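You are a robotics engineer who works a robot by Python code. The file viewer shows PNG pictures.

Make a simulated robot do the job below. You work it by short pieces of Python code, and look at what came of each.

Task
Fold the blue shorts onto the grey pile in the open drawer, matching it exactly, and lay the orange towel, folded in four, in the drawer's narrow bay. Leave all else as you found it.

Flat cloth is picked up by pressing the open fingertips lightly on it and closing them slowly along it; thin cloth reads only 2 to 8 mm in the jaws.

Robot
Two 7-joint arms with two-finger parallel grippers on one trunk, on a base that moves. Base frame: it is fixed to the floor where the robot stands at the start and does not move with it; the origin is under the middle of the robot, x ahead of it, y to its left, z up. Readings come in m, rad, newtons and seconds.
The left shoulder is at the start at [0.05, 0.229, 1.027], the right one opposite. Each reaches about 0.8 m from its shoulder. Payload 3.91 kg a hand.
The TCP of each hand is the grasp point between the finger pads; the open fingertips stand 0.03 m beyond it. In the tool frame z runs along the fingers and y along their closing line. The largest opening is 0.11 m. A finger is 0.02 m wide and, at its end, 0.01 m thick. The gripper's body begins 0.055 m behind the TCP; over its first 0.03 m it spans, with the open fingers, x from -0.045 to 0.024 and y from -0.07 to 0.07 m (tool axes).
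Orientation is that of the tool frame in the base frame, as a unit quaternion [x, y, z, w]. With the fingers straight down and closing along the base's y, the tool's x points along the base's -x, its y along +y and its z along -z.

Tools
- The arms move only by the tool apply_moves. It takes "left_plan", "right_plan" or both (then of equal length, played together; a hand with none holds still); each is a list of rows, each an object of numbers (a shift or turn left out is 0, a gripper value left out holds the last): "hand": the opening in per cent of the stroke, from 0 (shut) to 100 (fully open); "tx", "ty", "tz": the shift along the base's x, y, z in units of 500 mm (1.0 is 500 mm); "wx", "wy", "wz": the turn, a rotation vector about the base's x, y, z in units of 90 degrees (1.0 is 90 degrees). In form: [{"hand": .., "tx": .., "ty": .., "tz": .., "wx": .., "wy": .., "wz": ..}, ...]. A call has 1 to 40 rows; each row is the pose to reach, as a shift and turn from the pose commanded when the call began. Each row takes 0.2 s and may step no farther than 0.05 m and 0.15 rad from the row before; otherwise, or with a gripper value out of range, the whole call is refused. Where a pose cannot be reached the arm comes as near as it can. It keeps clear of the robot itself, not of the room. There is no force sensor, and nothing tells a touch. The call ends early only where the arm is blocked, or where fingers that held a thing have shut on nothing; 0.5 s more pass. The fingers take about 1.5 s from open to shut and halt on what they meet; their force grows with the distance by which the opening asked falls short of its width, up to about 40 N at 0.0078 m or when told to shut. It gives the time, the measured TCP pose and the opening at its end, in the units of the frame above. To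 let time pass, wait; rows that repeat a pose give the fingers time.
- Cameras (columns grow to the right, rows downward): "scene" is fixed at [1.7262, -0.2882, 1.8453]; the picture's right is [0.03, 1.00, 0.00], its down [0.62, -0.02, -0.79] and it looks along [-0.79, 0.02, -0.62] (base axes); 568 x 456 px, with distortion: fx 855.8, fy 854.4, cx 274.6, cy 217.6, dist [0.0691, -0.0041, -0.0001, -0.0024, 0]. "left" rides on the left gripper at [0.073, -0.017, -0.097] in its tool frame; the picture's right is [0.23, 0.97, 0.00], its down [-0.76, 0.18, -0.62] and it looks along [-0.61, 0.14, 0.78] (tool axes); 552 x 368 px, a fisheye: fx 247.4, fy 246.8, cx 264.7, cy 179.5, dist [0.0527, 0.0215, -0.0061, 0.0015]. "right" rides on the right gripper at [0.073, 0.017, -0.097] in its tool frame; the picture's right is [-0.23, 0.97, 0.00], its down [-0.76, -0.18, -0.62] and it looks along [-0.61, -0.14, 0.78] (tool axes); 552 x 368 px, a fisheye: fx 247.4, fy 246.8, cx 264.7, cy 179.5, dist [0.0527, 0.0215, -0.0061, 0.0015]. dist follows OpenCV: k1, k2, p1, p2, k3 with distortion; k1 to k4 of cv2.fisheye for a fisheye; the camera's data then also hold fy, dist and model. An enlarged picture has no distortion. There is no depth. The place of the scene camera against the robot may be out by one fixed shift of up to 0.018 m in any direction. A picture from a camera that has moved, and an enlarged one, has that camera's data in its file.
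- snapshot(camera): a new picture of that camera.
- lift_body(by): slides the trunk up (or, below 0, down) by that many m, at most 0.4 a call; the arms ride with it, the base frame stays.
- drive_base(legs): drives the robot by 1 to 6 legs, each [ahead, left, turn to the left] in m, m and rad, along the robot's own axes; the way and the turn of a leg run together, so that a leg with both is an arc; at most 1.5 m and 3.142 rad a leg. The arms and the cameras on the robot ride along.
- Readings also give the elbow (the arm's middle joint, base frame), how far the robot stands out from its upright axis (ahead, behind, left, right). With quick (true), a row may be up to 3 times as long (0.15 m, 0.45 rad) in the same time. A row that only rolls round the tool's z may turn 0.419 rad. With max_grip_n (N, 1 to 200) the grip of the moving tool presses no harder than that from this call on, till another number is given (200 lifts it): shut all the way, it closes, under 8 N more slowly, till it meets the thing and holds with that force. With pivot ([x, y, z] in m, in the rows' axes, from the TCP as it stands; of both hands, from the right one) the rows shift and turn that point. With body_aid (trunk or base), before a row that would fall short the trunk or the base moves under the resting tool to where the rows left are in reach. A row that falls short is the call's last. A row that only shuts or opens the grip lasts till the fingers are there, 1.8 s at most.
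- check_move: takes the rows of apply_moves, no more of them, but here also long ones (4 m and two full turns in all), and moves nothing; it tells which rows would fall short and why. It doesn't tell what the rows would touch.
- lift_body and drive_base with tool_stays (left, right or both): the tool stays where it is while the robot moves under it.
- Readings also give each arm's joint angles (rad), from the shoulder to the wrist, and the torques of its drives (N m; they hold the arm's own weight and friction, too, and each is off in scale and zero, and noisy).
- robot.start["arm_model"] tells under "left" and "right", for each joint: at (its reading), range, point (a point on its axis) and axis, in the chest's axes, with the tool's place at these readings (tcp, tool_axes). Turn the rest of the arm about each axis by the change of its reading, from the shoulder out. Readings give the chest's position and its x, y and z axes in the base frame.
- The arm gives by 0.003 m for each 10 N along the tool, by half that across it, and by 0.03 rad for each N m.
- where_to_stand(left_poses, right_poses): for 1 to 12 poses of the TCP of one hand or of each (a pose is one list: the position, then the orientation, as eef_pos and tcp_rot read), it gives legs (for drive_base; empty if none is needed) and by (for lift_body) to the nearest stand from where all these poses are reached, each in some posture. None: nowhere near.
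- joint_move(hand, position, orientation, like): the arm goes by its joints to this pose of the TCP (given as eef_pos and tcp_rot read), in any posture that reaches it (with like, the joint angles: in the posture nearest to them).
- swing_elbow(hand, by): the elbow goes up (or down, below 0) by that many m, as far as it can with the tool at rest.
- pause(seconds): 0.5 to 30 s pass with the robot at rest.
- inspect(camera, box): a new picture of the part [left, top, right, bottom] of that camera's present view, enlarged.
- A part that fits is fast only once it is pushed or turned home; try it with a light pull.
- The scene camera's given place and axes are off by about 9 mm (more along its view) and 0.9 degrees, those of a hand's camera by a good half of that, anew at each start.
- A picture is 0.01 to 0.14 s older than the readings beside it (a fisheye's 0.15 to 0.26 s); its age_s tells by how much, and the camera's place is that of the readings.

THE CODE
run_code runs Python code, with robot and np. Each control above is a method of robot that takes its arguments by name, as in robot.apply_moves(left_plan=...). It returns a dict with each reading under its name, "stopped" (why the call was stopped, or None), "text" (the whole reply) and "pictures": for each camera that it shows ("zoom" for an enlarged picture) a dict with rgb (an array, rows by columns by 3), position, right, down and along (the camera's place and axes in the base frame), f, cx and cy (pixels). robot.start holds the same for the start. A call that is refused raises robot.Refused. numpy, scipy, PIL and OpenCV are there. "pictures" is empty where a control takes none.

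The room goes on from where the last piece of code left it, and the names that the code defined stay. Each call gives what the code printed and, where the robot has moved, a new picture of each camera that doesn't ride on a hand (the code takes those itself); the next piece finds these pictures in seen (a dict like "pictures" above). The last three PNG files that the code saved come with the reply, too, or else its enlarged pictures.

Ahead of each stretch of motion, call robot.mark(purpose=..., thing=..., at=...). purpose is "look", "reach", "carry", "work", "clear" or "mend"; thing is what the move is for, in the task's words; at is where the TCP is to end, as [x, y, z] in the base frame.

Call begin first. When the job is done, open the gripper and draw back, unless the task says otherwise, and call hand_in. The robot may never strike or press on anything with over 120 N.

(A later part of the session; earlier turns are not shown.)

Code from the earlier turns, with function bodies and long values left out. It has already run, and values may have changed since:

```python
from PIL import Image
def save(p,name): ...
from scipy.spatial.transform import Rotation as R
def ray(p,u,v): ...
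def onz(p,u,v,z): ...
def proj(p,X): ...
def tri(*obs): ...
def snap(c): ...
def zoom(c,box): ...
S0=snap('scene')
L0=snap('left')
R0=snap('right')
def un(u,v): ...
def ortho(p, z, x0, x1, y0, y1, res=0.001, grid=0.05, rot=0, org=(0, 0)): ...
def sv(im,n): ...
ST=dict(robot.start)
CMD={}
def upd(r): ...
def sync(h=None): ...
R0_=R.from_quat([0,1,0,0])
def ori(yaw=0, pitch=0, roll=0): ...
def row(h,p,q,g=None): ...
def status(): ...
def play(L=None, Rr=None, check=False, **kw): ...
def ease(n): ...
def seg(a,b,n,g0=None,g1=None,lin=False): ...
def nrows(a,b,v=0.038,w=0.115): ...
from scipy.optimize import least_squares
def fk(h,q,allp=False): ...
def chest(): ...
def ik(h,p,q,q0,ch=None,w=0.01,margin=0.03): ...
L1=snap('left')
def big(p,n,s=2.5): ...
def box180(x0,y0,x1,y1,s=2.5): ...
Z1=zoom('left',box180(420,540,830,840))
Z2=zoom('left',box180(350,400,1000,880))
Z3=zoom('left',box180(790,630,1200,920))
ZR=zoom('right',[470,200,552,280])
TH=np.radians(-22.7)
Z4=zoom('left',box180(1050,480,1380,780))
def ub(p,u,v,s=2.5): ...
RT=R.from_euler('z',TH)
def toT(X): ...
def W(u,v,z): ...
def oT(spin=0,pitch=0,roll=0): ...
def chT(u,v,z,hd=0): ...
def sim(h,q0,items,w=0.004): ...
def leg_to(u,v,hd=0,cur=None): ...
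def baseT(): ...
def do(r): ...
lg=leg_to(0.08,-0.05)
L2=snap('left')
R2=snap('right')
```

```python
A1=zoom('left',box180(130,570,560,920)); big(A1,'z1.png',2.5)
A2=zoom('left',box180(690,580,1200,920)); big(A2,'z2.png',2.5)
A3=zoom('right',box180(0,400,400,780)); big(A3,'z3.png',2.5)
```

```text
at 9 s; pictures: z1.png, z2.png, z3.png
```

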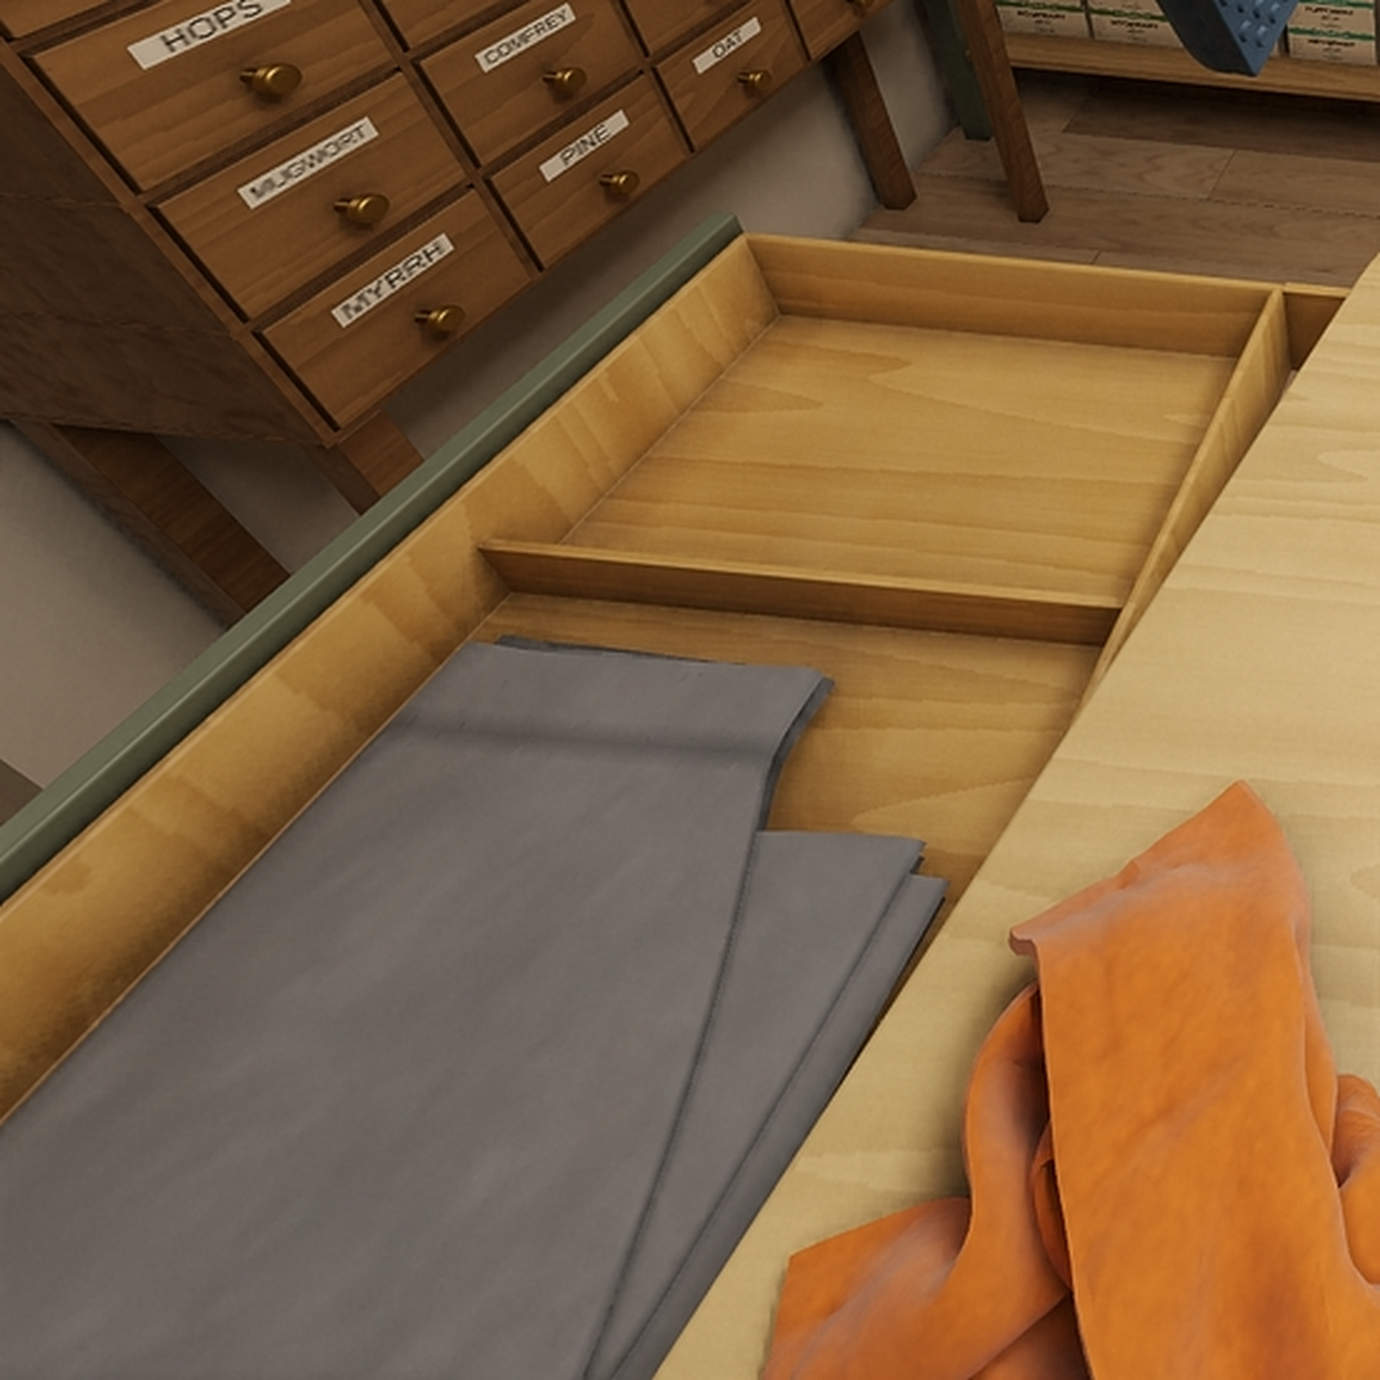

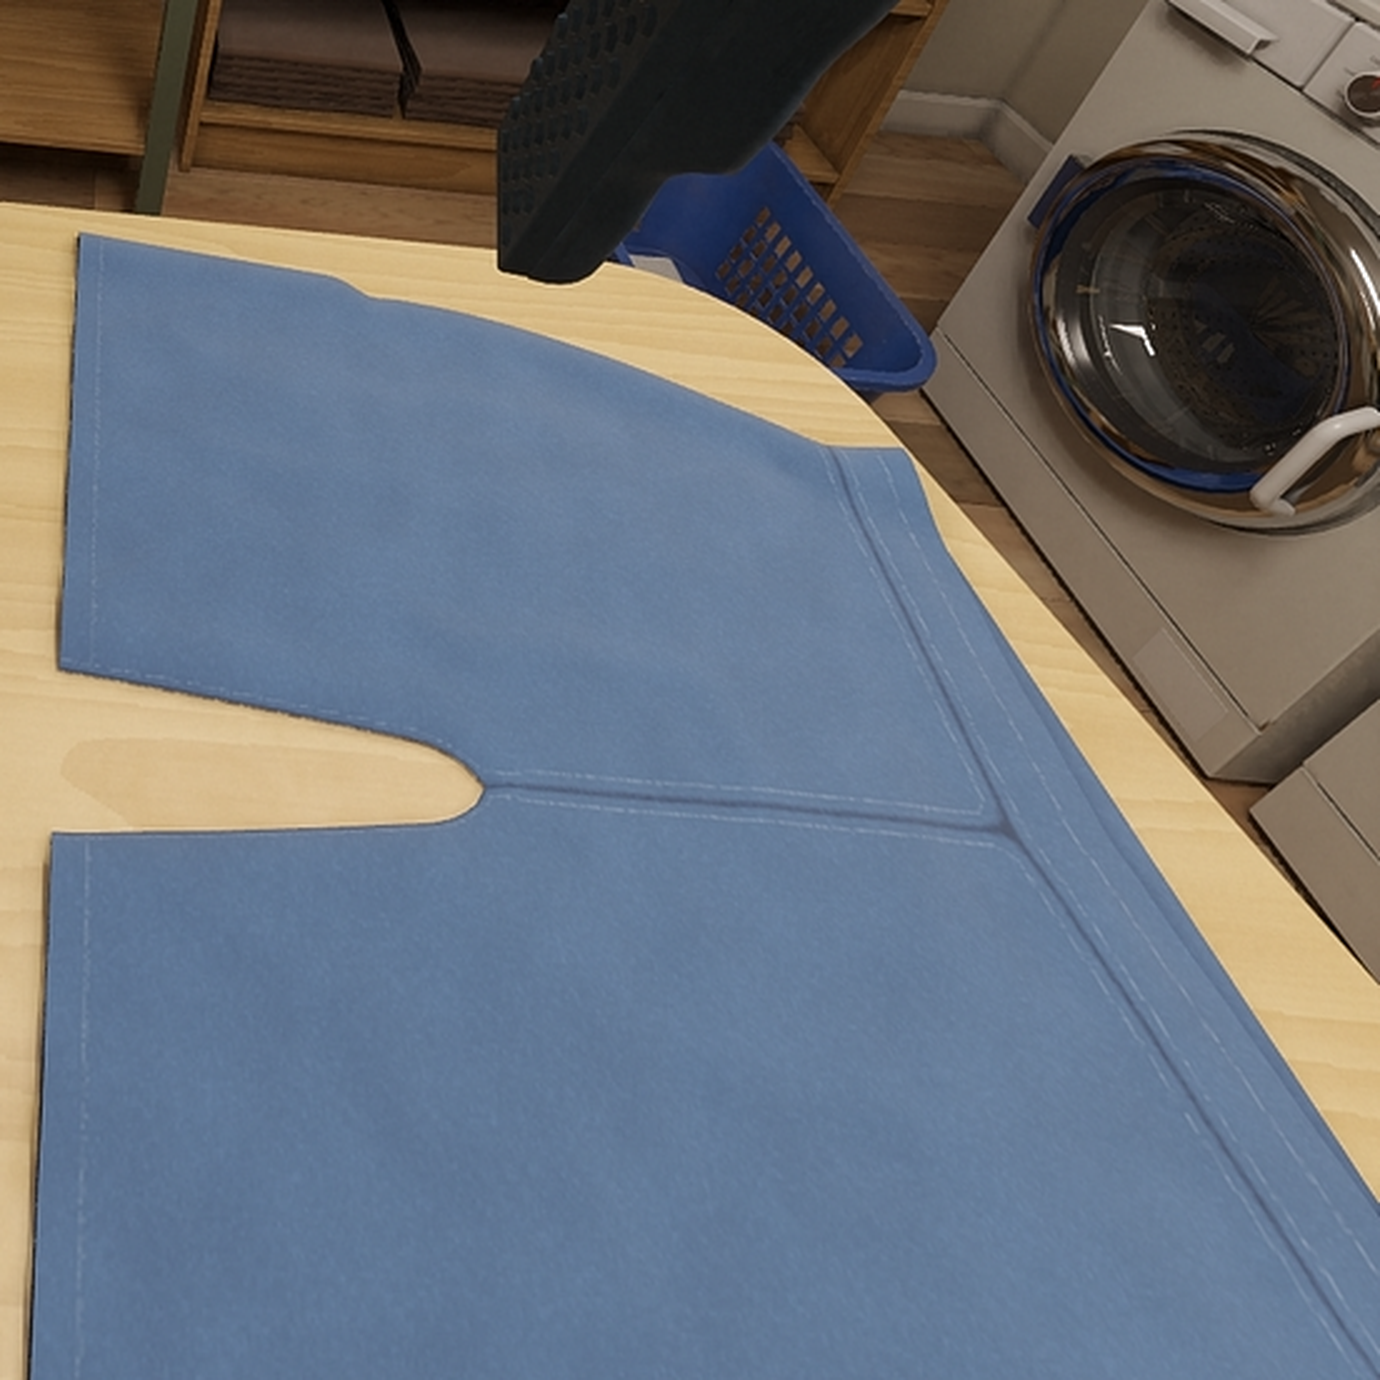

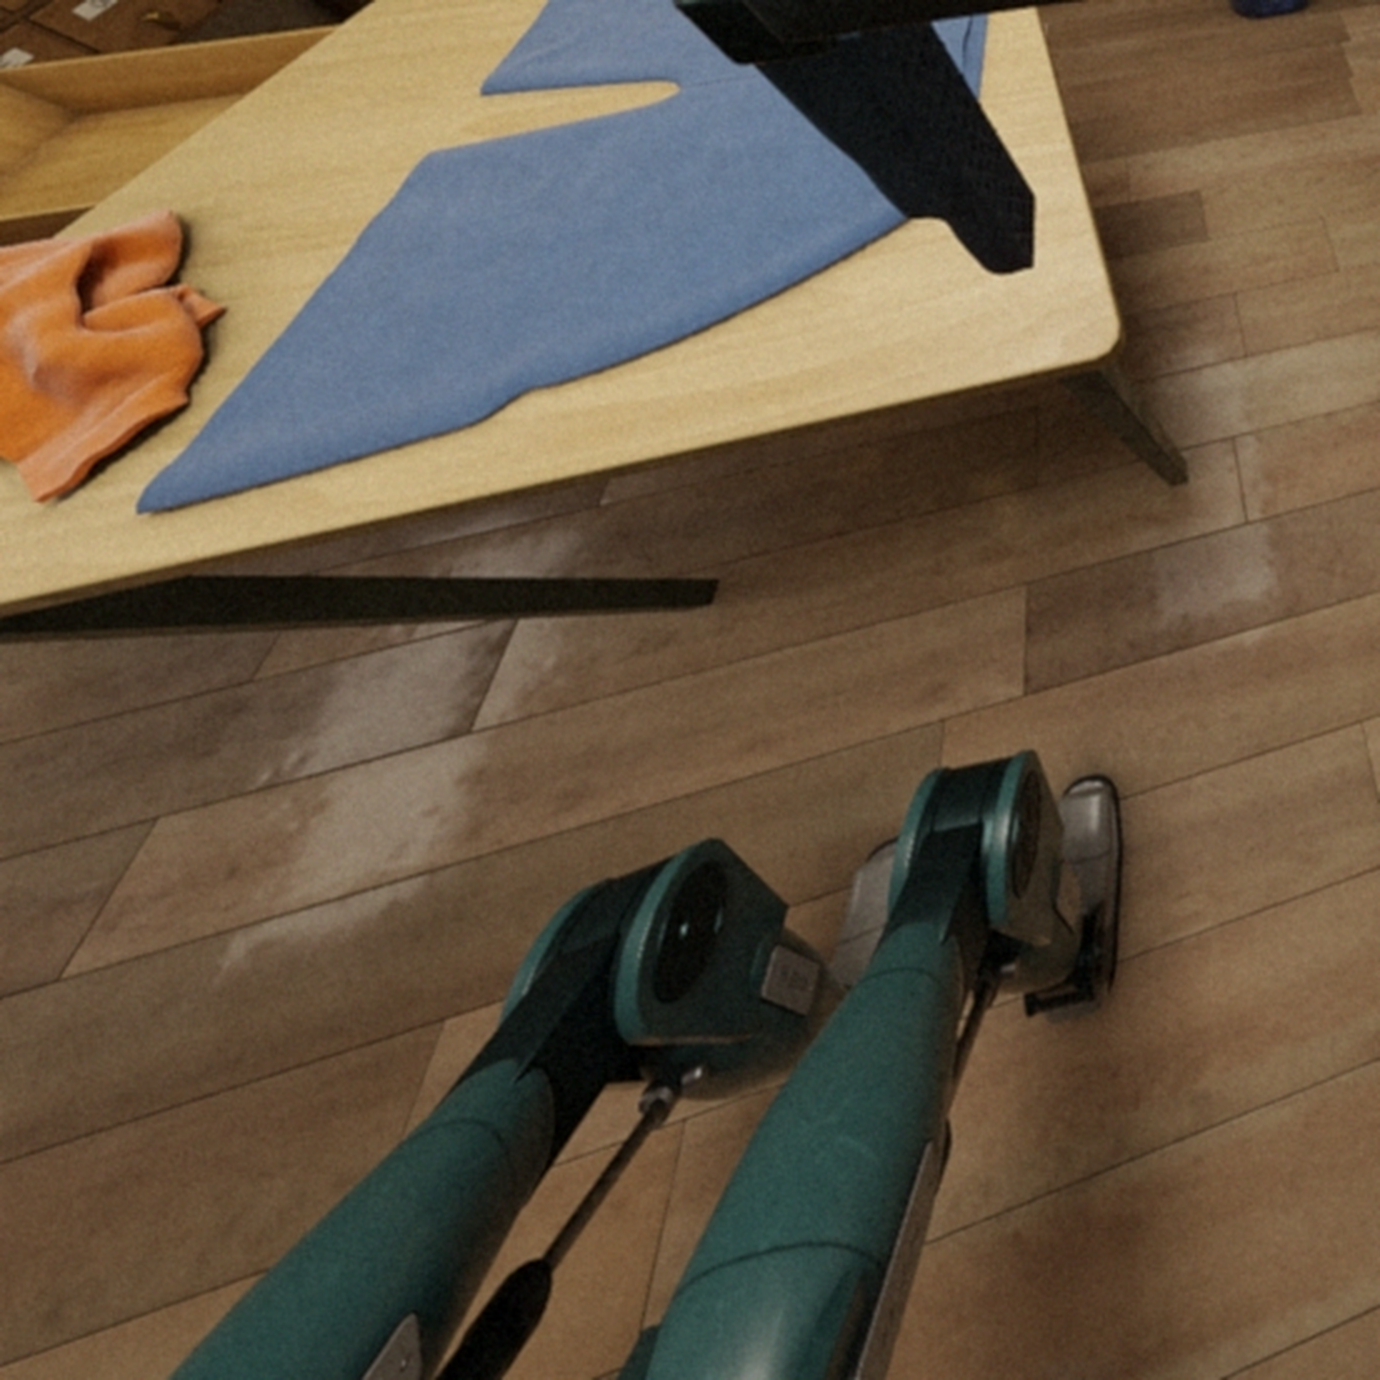

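```python
S1=snap('scene')
def bigs(p,n,s=2.5):
    im=Image.fromarray(p['rgb']); im.resize((int(im.width*s),int(im.height*s)),Image.LANCZOS).save(n)
def us(p,u,v,s=2.5): return (p,(u+0.5)/s-0.5,(v+0.5)/s-0.5)
B1=zoom('scene',[230,220,460,410]); bigs(B1,'z1.png',2)
B2=zoom('scene',[0,170,280,400]); bigs(B2,'z2.png',2)
B3=zoom('scene',[230,0,500,250]); bigs(B3,'z3.png',2)
```

```text
at 9 s; pictures: z1.png, z2.png, z3.png
```

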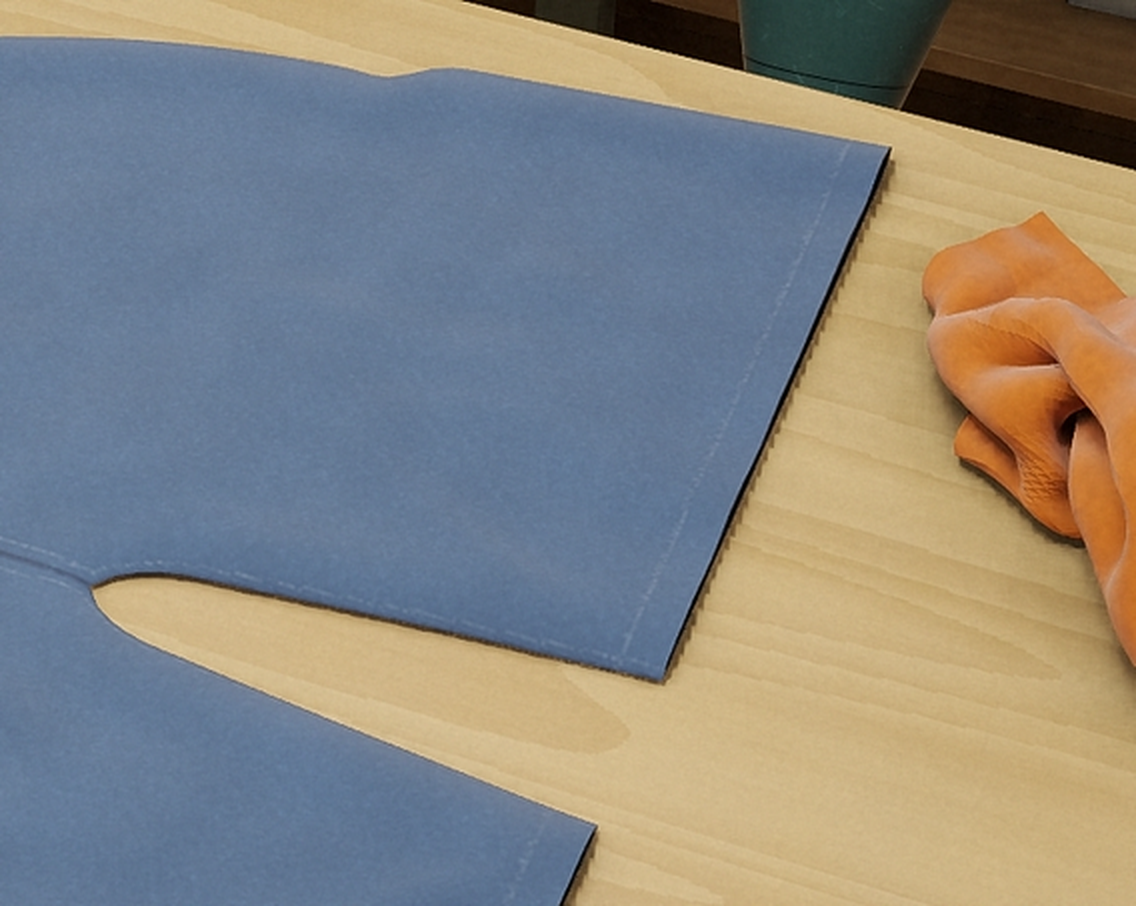

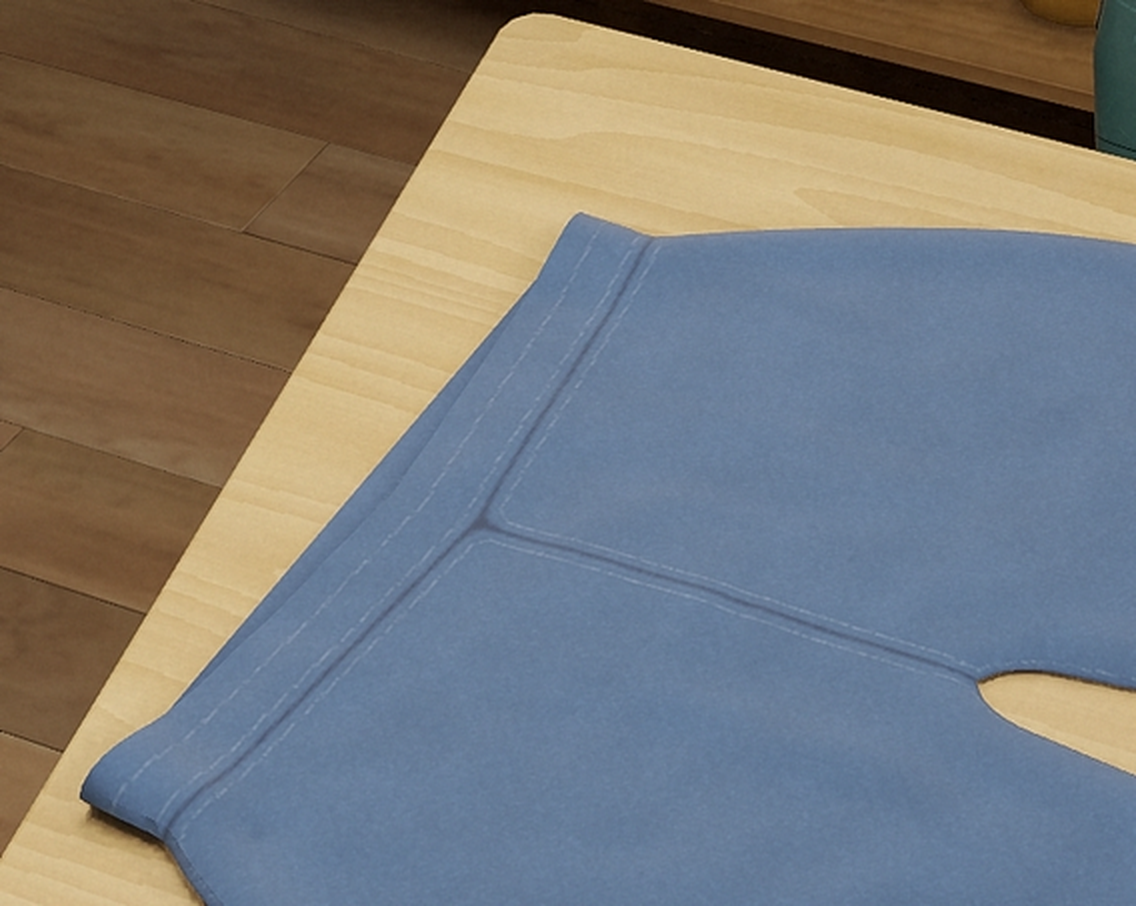

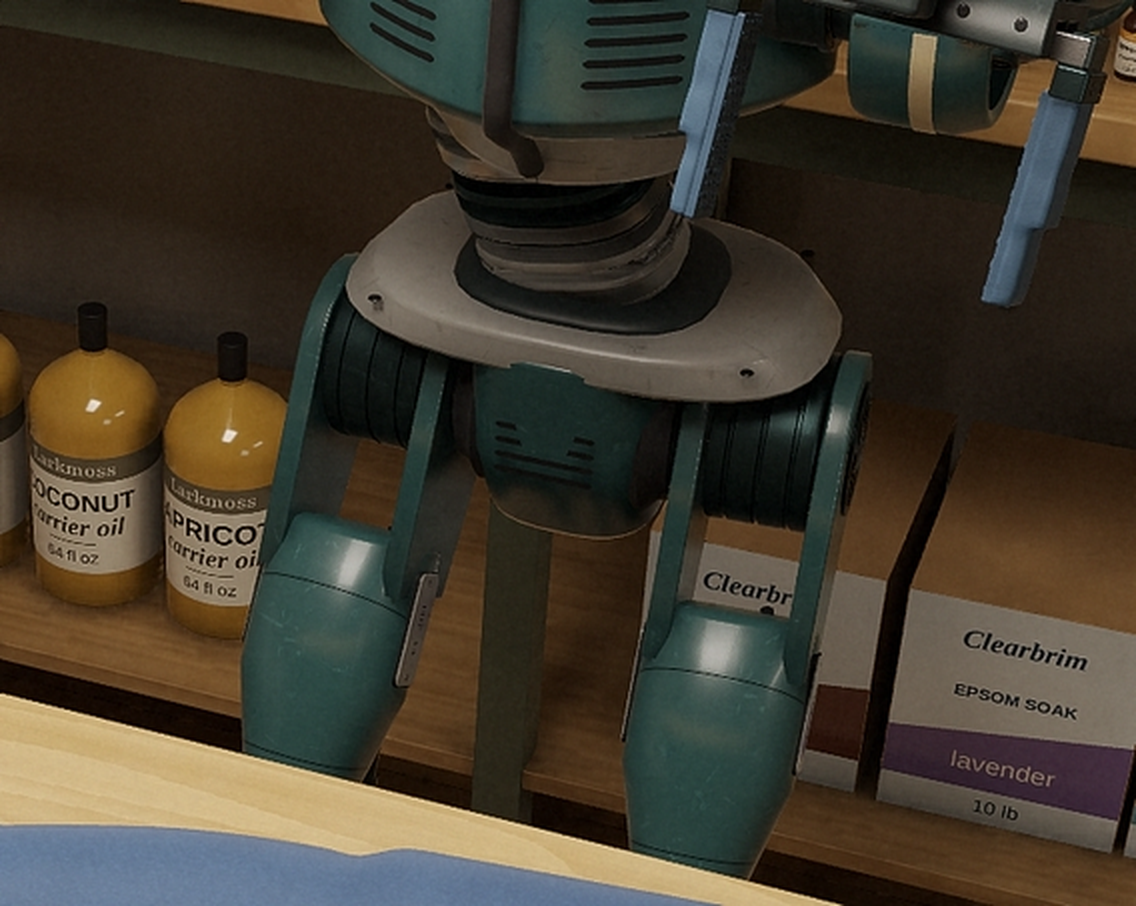

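```python
for p in [L0,L1,L2,Z1,Z2,Z3,Z4,A1,A2]: p['cam']='left'
for p in [R0,R2,ZR,A3]: p['cam']='right'
for p in [S0,S1,B1,B2,B3]: p['cam']='scene'
OBS={
'crotch':[ub(A2,484,790),ub(A3,679,90),us(B1,92,588,2),us(B2,977,681,2),ub(Z4,674,702,2)],
'hin':[ub(A2,52,833),ub(A3,428,154),us(B1,662,679,2),ub(Z4,221,583,2),ub(Z3,757,317,2)],
'hif':[ub(A2,60,667),ub(A3,481,93),us(B1,596,826,2),ub(Z4,192,487,2),ub(Z3,724,213,2)],
'hof':[ub(A2,80,234),ub(Z4,125,236,2)],
'hon':[ub(A3,138,510),us(B1,890,147,2),ub(L0,712,512),ub(R0,117,496)],
'wc':[ub(A2,1008,829),us(B2,483,526,2)],
'wf':[ub(A2,903,449),us(B2,82,795,2)],
'wn':[us(B2,581,212,2),ub(R0,762,468)],
'tw1':[us(B1,1043,212,2),ub(Z3,719,975,2),ub(A3,38,500),ub(L0,646,437),ub(R0,92,463)],
'd_top':[ub(A1,745,237),ub(Z2,716,259),ub(ZR,625,1057)],
'd_bot':[ub(A1,779,314),ub(Z2,713,333),ub(ZR,668,1120)],
'div_top':[ub(A1,478,547),ub(Z2,587,401),ub(Z1,661,107)],
'div_bot':[ub(A1,511,592),ub(Z2,586,447),ub(Z1,661,181)],
'p_wl':[ub(A1,470,642),ub(Z1,655,200)],
'p_wr':[ub(A1,820,672),ub(Z1,1040,350)],
'p_h1':[ub(A1,924,843),ub(Z1,1207,568)],
'p_h2':[ub(A1,948,881),ub(Z1,1242,621)],
'back_top':[ub(A1,1274,291),ub(Z2,1130,388)],
'tw2':[ub(A1,790,1256),ub(Z2,1003,800),ub(Z3,84,340,2)],
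}
CAL={c:np.zeros(6) for c in ['left','right','scene']}
def cal(p,x=None):
    x=CAL[p['cam']] if x is None else x
    M=np.stack([p['right'],p['down'],p['along']],1); M2=M@R.from_rotvec(x[3:]).as_matrix()
    q=dict(p); q['position']=np.array(p['position'])+M@x[:3]; q['right'],q['down'],q['along']=M2[:,0],M2[:,1],M2[:,2]; return q
def bundle():
    names=list(OBS); X0=np.array([tri(*OBS[n])[0] for n in names]); cams=['left','right','scene']
    loc={n:[(p,np.stack([p['right'],p['down'],p['along']],0)@ray(p,u,v)[1]) for p,u,v in OBS[n]] for n in names}
    def f(x):
        res=[]; C={c:(x[6*i:6*i+3],R.from_rotvec(x[6*i+3:6*i+6]).as_matrix()) for i,c in enumerate(cams)}
        for i,n in enumerate(names):
            X=x[18+3*i:21+3*i]
            for p,dl in loc[n]:
                M=np.stack([p['right'],p['down'],p['along']],1); t,Rm=C[p['cam']]
                o=p['position']+M@t; d=M@Rm@dl
                res+=list(np.cross(d,X-o)/(0.0012 if p['cam']=='scene' else 0.002))
        for i,c in enumerate(cams):
            s=(0.012,0.012) if c=='scene' else (0.003,0.006)
            res+=list(x[6*i:6*i+3]/s[0])+list(x[6*i+3:6*i+6]/s[1])
        return np.array(res)
    s=least_squares(f,np.concatenate([np.zeros(18),X0.ravel()]),loss='soft_l1')
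    for i,c in enumerate(cams): CAL[c]=s.x[6*i:6*i+6]; print(c,CAL[c].round(4))
    for i,n in enumerate(names):
        X,e=tri(*[(cal(p),u,v) for p,u,v in OBS[n]]); print(n,toT(s.x[18+3*i:21+3*i]),e)
bundle()
def onv(p,a,b,v):
    o,d=ray(p,a,b); o=toT(o); d=RT.inv().apply(d); return (o+d*(v-o[1])/d[1]).round(3)
print('knees',onv(*ub(A3,1020,755),-0.048-0.15),onv(*ub(A3,715,840),-0.048+0.07),'thigh',onv(*ub(A3,730,1270),-0.048-0.11),'toe',toT(onz(*ub(A3,1095,778),0.02)))
```

```text
left [-0.0032  0.0013  0.0011 -0.0038 -0.0027 -0.0063]
right [-0.0002  0.     -0.0039 -0.0144  0.0032 -0.0005]
scene [-0.0067 -0.0013  0.0061 -0.0022 -0.0114  0.0068]
crotch [ 0.8457 -0.0077  0.8481] [0.0013, 0.0021, 0.0002, 0.001, 0.001]
hin [0.8155 0.18   0.847 ] [0.0023, 0.0052, 0.0024, 0.001, 0.0012]
hif [0.8829 0.1788 0.8474] [0.0006, 0.0007, 0.0006, 0.0011, 0.001]
hof [1.1637 0.1757 0.8538] [0.0007, 0.0007]
hon [0.5339 0.1835 0.8485] [0.0015, 0.0002, 0.0035, 0.0021]
wc [ 0.8451 -0.2333  0.8576] [0.0002, 0.0002]
wf [ 1.0374 -0.2978  0.8672] [0.0007, 0.0007]
wn [ 0.6407 -0.2966  0.8555] [0.0007, 0.0007]
tw1 [0.5534 0.2449 0.8515] [0.0007, 0.0011, 0.0007, 0.0039, 0.0029]
d_top [1.1109 0.8246 0.7948] [0.0023, 0.0002, 0.0021]
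d_bot [1.0976 0.8158 0.7274] [0.0024, 0.0015, 0.0016]
div_top [0.9038 0.8222 0.7622] [0.0008, 0.0009, 0.0006]
div_bot [0.9034 0.8225 0.7195] [0.0008, 0.0013, 0.0005]
p_wl [0.8671 0.8003 0.7419] [0.0004, 0.0004]
p_wr [0.8665 0.6154 0.7434] [0.0, 0.0]
p_h1 [0.7998 0.5195 0.7387] [0.0002, 0.0002]
p_h2 [0.7877 0.5016 0.7345] [0.0003, 0.0003]
back_top [1.1007 0.4506 0.7991] [0.0007, 0.0007]
tw2 [0.657  0.4443 0.8494] [0.0001, 0.0002, 0.0001]
knees [ 0.252 -0.198  0.358] [0.272 0.022 0.482] thigh [ 0.13  -0.158  0.68 ] toe [ 0.1702 -0.1978  0.02  ]
at 9 s; pictures: none, as the robot has not moved
```

```python
def TP(u,v,z,o):
    # TCP pose for fingertip centre at table-frame (u,v,z)
    return (W(u,v,z)-0.03*o.apply([0,0,1]),o)
def tip(h,meas=True):
    p,q=(np.array(ST[h+'_eef_pos']),R.from_quat(ST[h+'_tcp_rot'])) if meas else CMD[h]
    return toT(p+0.03*q.apply([0,0,1]))
def zs(c,box):
    p=zoom(c,box); p['cam']=c; return cal(p)
def sn(c):
    p=snap(c); p['cam']=c; return cal(p)
oP=oT(0,28)
gL=TP(0.565,0.145,0.90,oP); gR=TP(0.673,-0.26,0.90,oP)
q,e1,e2=ik('right',*gR,[0.9,0.7,-0.9,1.4,1.0,-1.2,0.5]); print(q,e1,e2)
robot.mark(purpose='reach',thing='blue shorts',at=list(gR[0]))
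gR0=TP(0.62,-0.28,1.0,oP)
q,e1,e2=ik('right',*gR0,[0.9,0.7,-0.9,1.4,1.0,-1.2,0.5]); print(q,e1,e2)
do(robot.joint_move(hand='right',position=list(gR0[0]),orientation=list(gR0[1].as_quat()),like=list(q))); status()
n=max(nrows(CMD['left'],gL),nrows(CMD['right'],gR))
PL=seg(CMD['left'],gL,n,100,46); PR=seg(CMD['right'],gR,n,100,46)
r=play(PL,PR,check=True)
```

```text
[ 0.956  0.657 -0.97   1.627  0.762 -1.414  0.767] 0.0002 0.002
[ 1.062  0.808 -0.877  1.905  0.943 -1.647  0.834] 0.0004 0.002
left [ 0.7142 -0.0607  1.3251] cmd [ 0.7142 -0.0607  1.3251] rot err 0.000 gap 0.11 q [2.157, 0.48, -1.567, 0.785, 1.698, -1.749, 0.159] elbow [0.4579, 0.138, 1.3389]
right [ 0.4511 -0.4925  1.0266] cmd [ 0.4511 -0.4925  1.0266] rot err 0.000 gap 0.11 q [1.04, 0.794, -0.843, 1.909, 0.927, -1.667, 0.826] elbow [0.1197, -0.5809, 1.078]
base [0.0594, -0.0772, -0.395] chest [0.0564, -0.0775, 1.1819] out [0.63, 0.3, 0.41, 0.51] t 12.4
every row is in reach
at 12 s; pictures: scene
```

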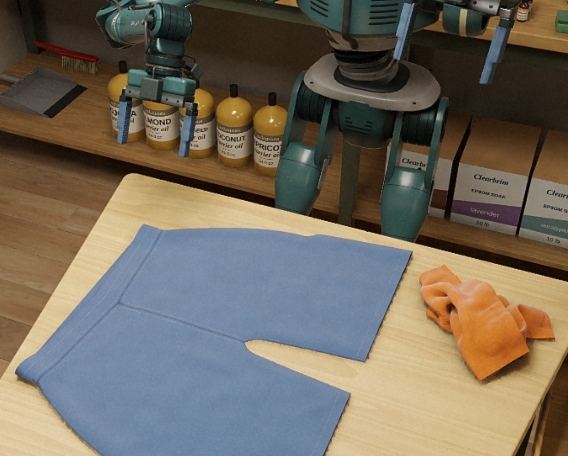

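```python
gL=TP(0.565,0.145,0.885,oP); gR=TP(0.673,-0.26,0.885,oP)
n=max(nrows(CMD['left'],gL),nrows(CMD['right'],gR))
robot.mark(purpose='reach',thing='blue shorts',at=list(gL[0]))
play(seg(CMD['left'],gL,n,100,46),seg(CMD['right'],gR,n,100,46)); status(); print(tip('left'),tip('right'))
C1=zoom('left',[150,0,400,250]); C1['cam']='left'; big(C1,'z1.png',2)
C2=zoom('right',[150,0,400,250]); C2['cam']='right'; big(C2,'z2.png',2)
C3=zoom('scene',[100,130,460,330]); C3['cam']='scene'; bigs(C3,'z3.png',2.5)
```

```text
left [ 0.5634 -0.0783  0.9115] cmd [ 0.5642 -0.0788  0.9115] rot err 0.004 gap 0.0509 q [1.555, 0.883, -1.904, 2.075, 0.883, -1.15, 1.4] elbow [0.474, 0.2421, 1.17]
right [ 0.5073 -0.494   0.9111] cmd [ 0.5075 -0.4941  0.9115] rot err 0.005 gap 0.0509 q [0.937, 0.653, -0.981, 1.621, 0.738, -1.393, 0.775] elbow [0.143, -0.5521, 1.0371]
base [0.0594, -0.0772, -0.395] chest [0.0564, -0.0774, 1.1795] out [0.6, 0.3, 0.52, 0.48] t 15.3
[0.5641 0.1453 0.885 ] [ 0.6727 -0.2601  0.8846]
at 15 s; pictures: scene, z1.png, z2.png, z3.png
```

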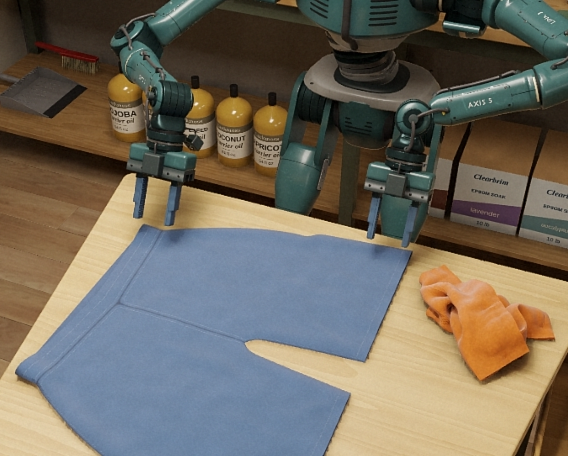

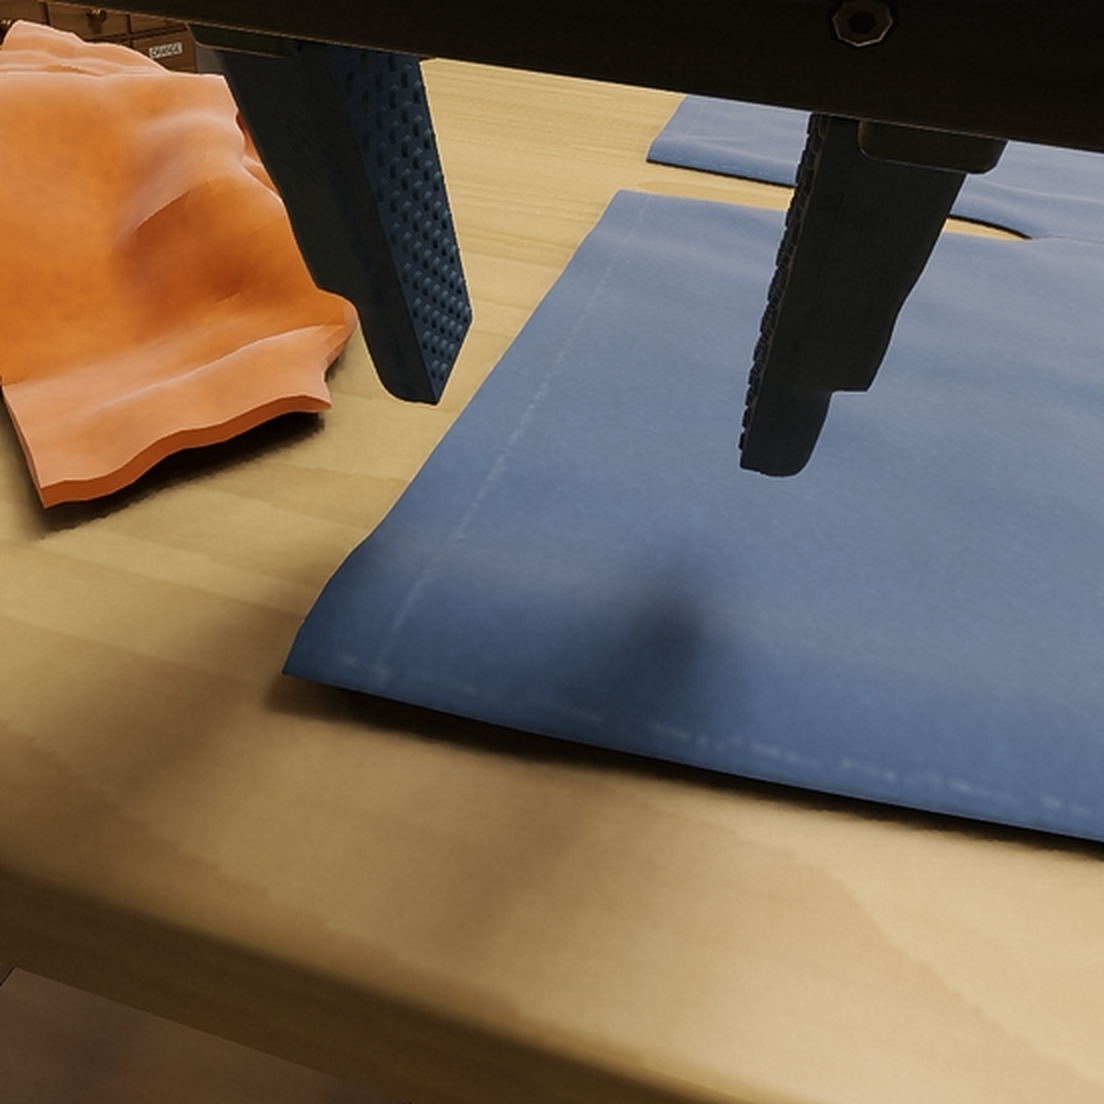

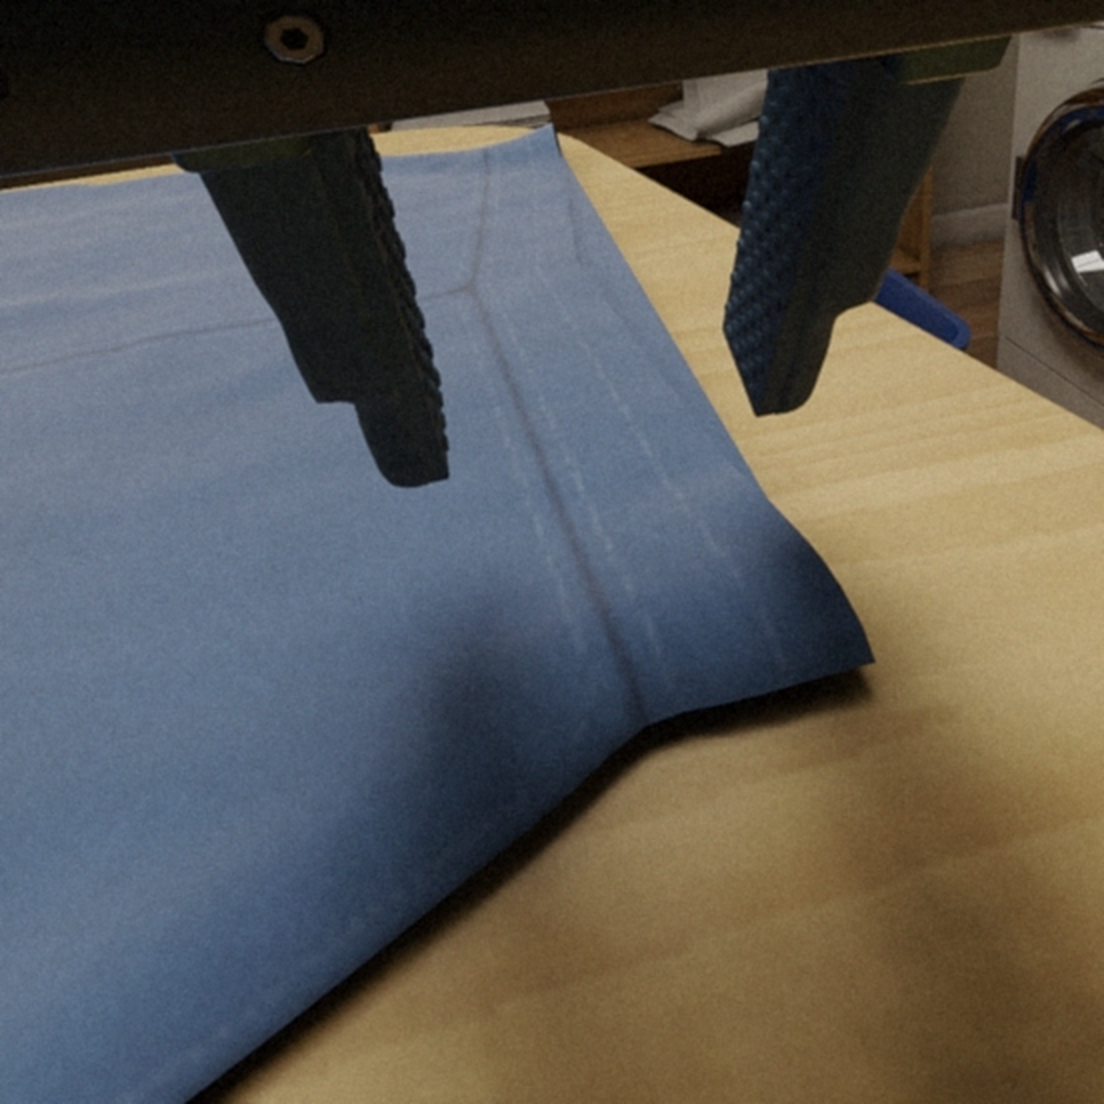

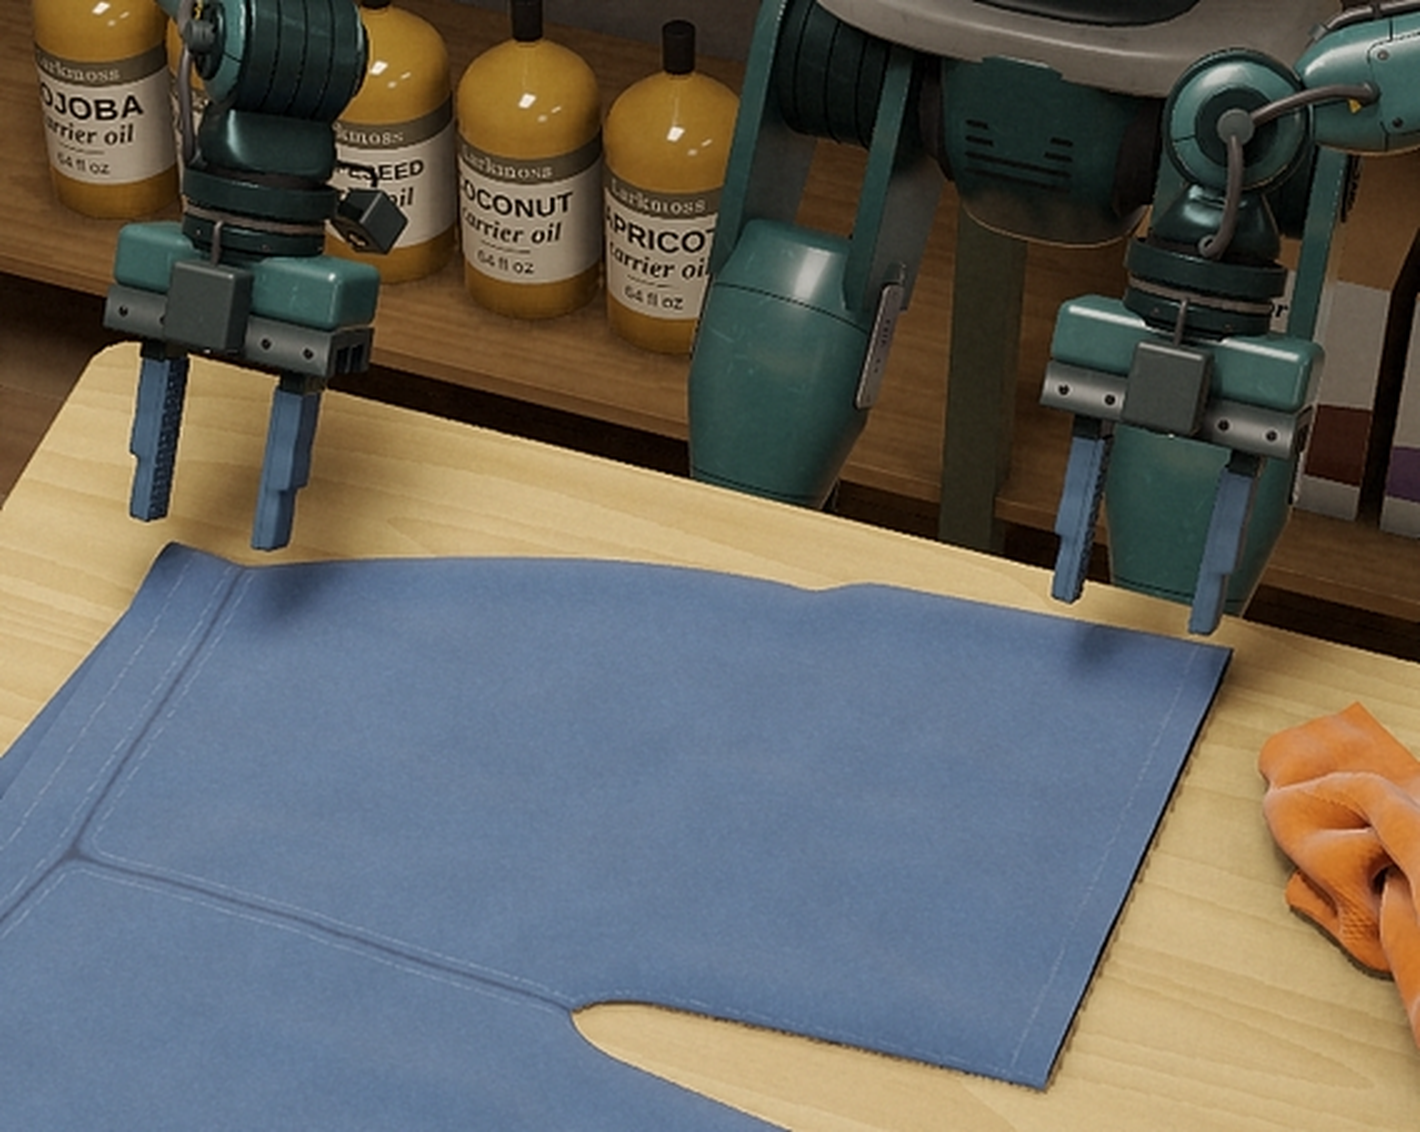

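```python
OBS['hon']+= [ub(C1,283,673,2)]
OBS['tw1']+= [ub(C1,42,489,2)]
OBS['hin']+= [ub(C1,620,190,2)]
OBS['hif']+= [ub(C1,648,159,2)]
OBS['wn']+= [ub(C2,874,661,2)]
OBS['wc']+= [ub(C2,472,288,2)]
OBS['wf']+= [ub(C2,552,124,2)]
OBS['wb']=[ub(C2,647,725,2),us(B2,648,238,2),ub(R0,700,462)]
bundle()
def toolpt(h,x): return np.array(ST[h+'_eef_pos'])+R.from_quat(ST[h+'_tcp_rot']).apply(x)
g=0.0509/2
for h,p,x,uv in [('left',C1,(0.01,g,0.03),(437,404)),('left',C1,(-0.01,g,0.03),(472,316)),('left',C1,(0.01,-g,0.03),(740,467)),('right',C2,(0.01,g,0.03),(449,478)),('right',C2,(0.01,-g,0.03),(757,416)),('right',C2,(-0.01,-g,0.03),(724,328))]:
    o,d=ray(cal(p),*ub(p,*uv,2)[1:]); X=toolpt(h,x); print(h,toT(np.dot(X-o,d)*d+o-X))
for h,x,uv in [('right',(-0.01,-g,0.03),(152,520)),('right',(-0.01,g,0.03),(252,547)),('left',(-0.01,-g,0.03),(1070,603)),('left',(-0.01,g,0.03),(1189,632))]:
    o,d=ray(cal(C3),*us(C3,*uv)[1:]); X=toolpt(h,x); print('scene',h,toT(np.dot(X-o,d)*d+o-X))
```

```text
left [-0.0022 -0.0013  0.0053  0.0001 -0.0022 -0.0064]
right [ 0.0003  0.0031 -0.0004 -0.0102  0.002  -0.0049]
scene [-0.0149 -0.0027  0.0025 -0.007  -0.0066  0.0004]
crotch [ 0.8476 -0.0076  0.8412] [0.0004, 0.0012, 0.0003, 0.0007, 0.0008]
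hin [0.8163 0.181  0.8411] [0.0019, 0.0048, 0.0026, 0.001, 0.0011, 0.0004]
hif [0.884  0.1795 0.8407] [0.0003, 0.0001, 0.0007, 0.0013, 0.0008, 0.0011]
hof [1.1645 0.1765 0.8467] [0.0006, 0.0006]
hon [0.535  0.1848 0.8434] [0.0017, 0.0001, 0.0055, 0.0038, 0.0001]
wc [ 0.8453 -0.2371  0.8456] [0.0027, 0.0027, 0.0026]
wf [ 1.04   -0.3001  0.8568] [0.0015, 0.0008, 0.0009]
wn [ 0.646  -0.2955  0.8496] [0.0004, 0.0009, 0.001]
tw1 [0.5546 0.2462 0.8469] [0.001, 0.0011, 0.0005, 0.0062, 0.0043, 0.0017]
d_top [1.1116 0.8261 0.7868] [0.0022, 0.0006, 0.0017]
d_bot [1.0977 0.817  0.7196] [0.0027, 0.0017, 0.0019]
div_top [0.9038 0.8231 0.7555] [0.0013, 0.0011, 0.0006]
div_bot [0.9031 0.8233 0.713 ] [0.0013, 0.0016, 0.0003]
p_wl [0.8669 0.8013 0.7357] [0.0001, 0.0001]
p_wr [0.8664 0.6163 0.7372] [0.0002, 0.0002]
p_h1 [0.7996 0.5204 0.733 ] [0.0003, 0.0003]
p_h2 [0.7875 0.5025 0.7288] [0.0004, 0.0004]
back_top [1.1013 0.4516 0.7919] [0.0008, 0.0008]
tw2 [0.6572 0.4453 0.8441] [0.0001, 0.0002, 0.0001]
wb [ 0.6479 -0.2585  0.846 ] [0.0012, 0.0018, 0.001]
left [ 0.0025 -0.0016  0.0028]
left [ 0.0013 -0.0013  0.0017]
left [ 0.0022 -0.0003  0.0033]
right [0.0034 0.0017 0.0052]
right [0.0036 0.0008 0.0049]
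right [0.0025 0.0006 0.0043]
scene right [-0.0019  0.0013  0.0012]
scene right [-0.0016  0.0013  0.0009]
scene left [ 0.0052 -0.0016 -0.0056]
scene left [ 0.0049  0.0015 -0.0061]
at 15 s; pictures: none, as the robot has not moved
```

```python
def dev():
    for h in ['left','right']: print(h,'tip',tip(h),'cmd',tip(h,False),'dev',(tip(h)-tip(h,False)).round(4),'gap',ST[h+'_finger_gap'],'tq',ST[h+'_joint torques'])
dev()
gL=TP(0.565,0.145,0.842,oP); gR=TP(0.675,-0.26,0.842,oP)
robot.mark(purpose='reach',thing='blue shorts',at=list(gL[0]))
play(seg(CMD['left'],gL,4),seg(CMD['right'],gR,4)); dev()
def both(box=[150,0,400,250],s=1.6):
    a=zs('left',box); b=zs('right',box)
    im=np.concatenate([a['rgb'][::-1,::-1],b['rgb'][::-1,::-1]],1)
    Image.fromarray(im).resize((int(im.shape[1]*s),int(im.shape[0]*s)),Image.LANCZOS).save('both.png'); return a,b
a,b=both(s=1.3)
```

```text
left tip [0.5641 0.1453 0.885 ] cmd [0.565 0.145 0.885] dev [-0.0009  0.0003  0.    ] gap 0.0509 tq [11.47, -0.63, 5.67, -0.64, -0.33, 0.1, -0.05]
right tip [ 0.6727 -0.2601  0.8846] cmd [ 0.673 -0.26   0.885] dev [-0.0003 -0.0001 -0.0004] gap 0.0509 tq [16.86, 2.02, 8.53, 3.33, -0.53, 0.47, 0.01]
left tip [0.5653 0.145  0.8474] cmd [0.565 0.145 0.842] dev [0.0003 0.     0.0054] gap 0.0509 tq [7.6, -0.23, 2.74, -0.01, 0.39, 0.18, -0.05]
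right tip [ 0.6747 -0.2599  0.8444] cmd [ 0.675 -0.26   0.842] dev [-0.0003  0.0001  0.0024] gap 0.0509 tq [14.2, 2.4, 6.98, 2.78, -0.13, 0.12, 0.06]
at 17 s; pictures: scene, both.png
```

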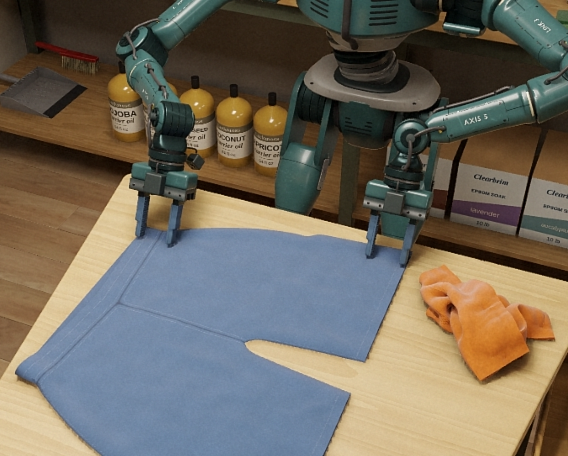

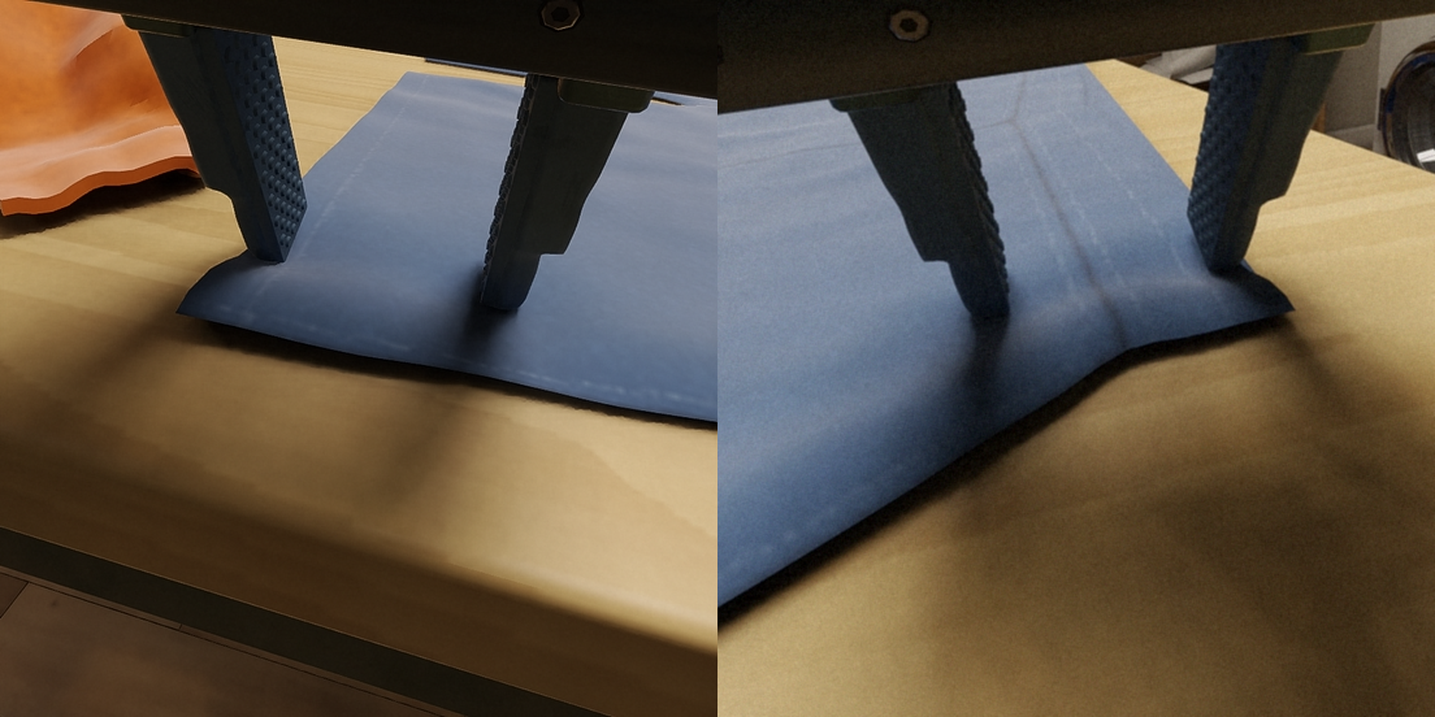

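```python
robot.mark(purpose='work',thing='blue shorts',at=list(TP(0.565,0.127,0.8445,oP)[0]))
n=9
PL=[];PR=[]
for i in range(1,n+1):
    s=i/n
    PL.append((*TP(0.565,0.145-0.018*s,0.8445,oP),46*(1-s))); PR.append((*TP(0.675,-0.26+0.018*s,0.842,oP),46*(1-s)))
PL+=[PL[-1]]*2; PR+=[PR[-1]]*2
play(PL,PR); dev(); a,b=both(s=1.3)
```

```text
left tip [0.5653 0.1279 0.8475] cmd [0.565  0.127  0.8445] dev [0.0003 0.0009 0.003 ] gap 0.0034 tq [9.32, -0.2, 4.31, 1.0, 0.36, 0.36, 0.02]
right tip [ 0.6751 -0.2429  0.8442] cmd [ 0.675 -0.242  0.842] dev [ 0.0001 -0.0009  0.0022] gap 0.0024 tq [15.02, 1.27, 6.23, 3.46, 0.25, 0.35, -0.04]
at 19 s; pictures: scene, both.png
```

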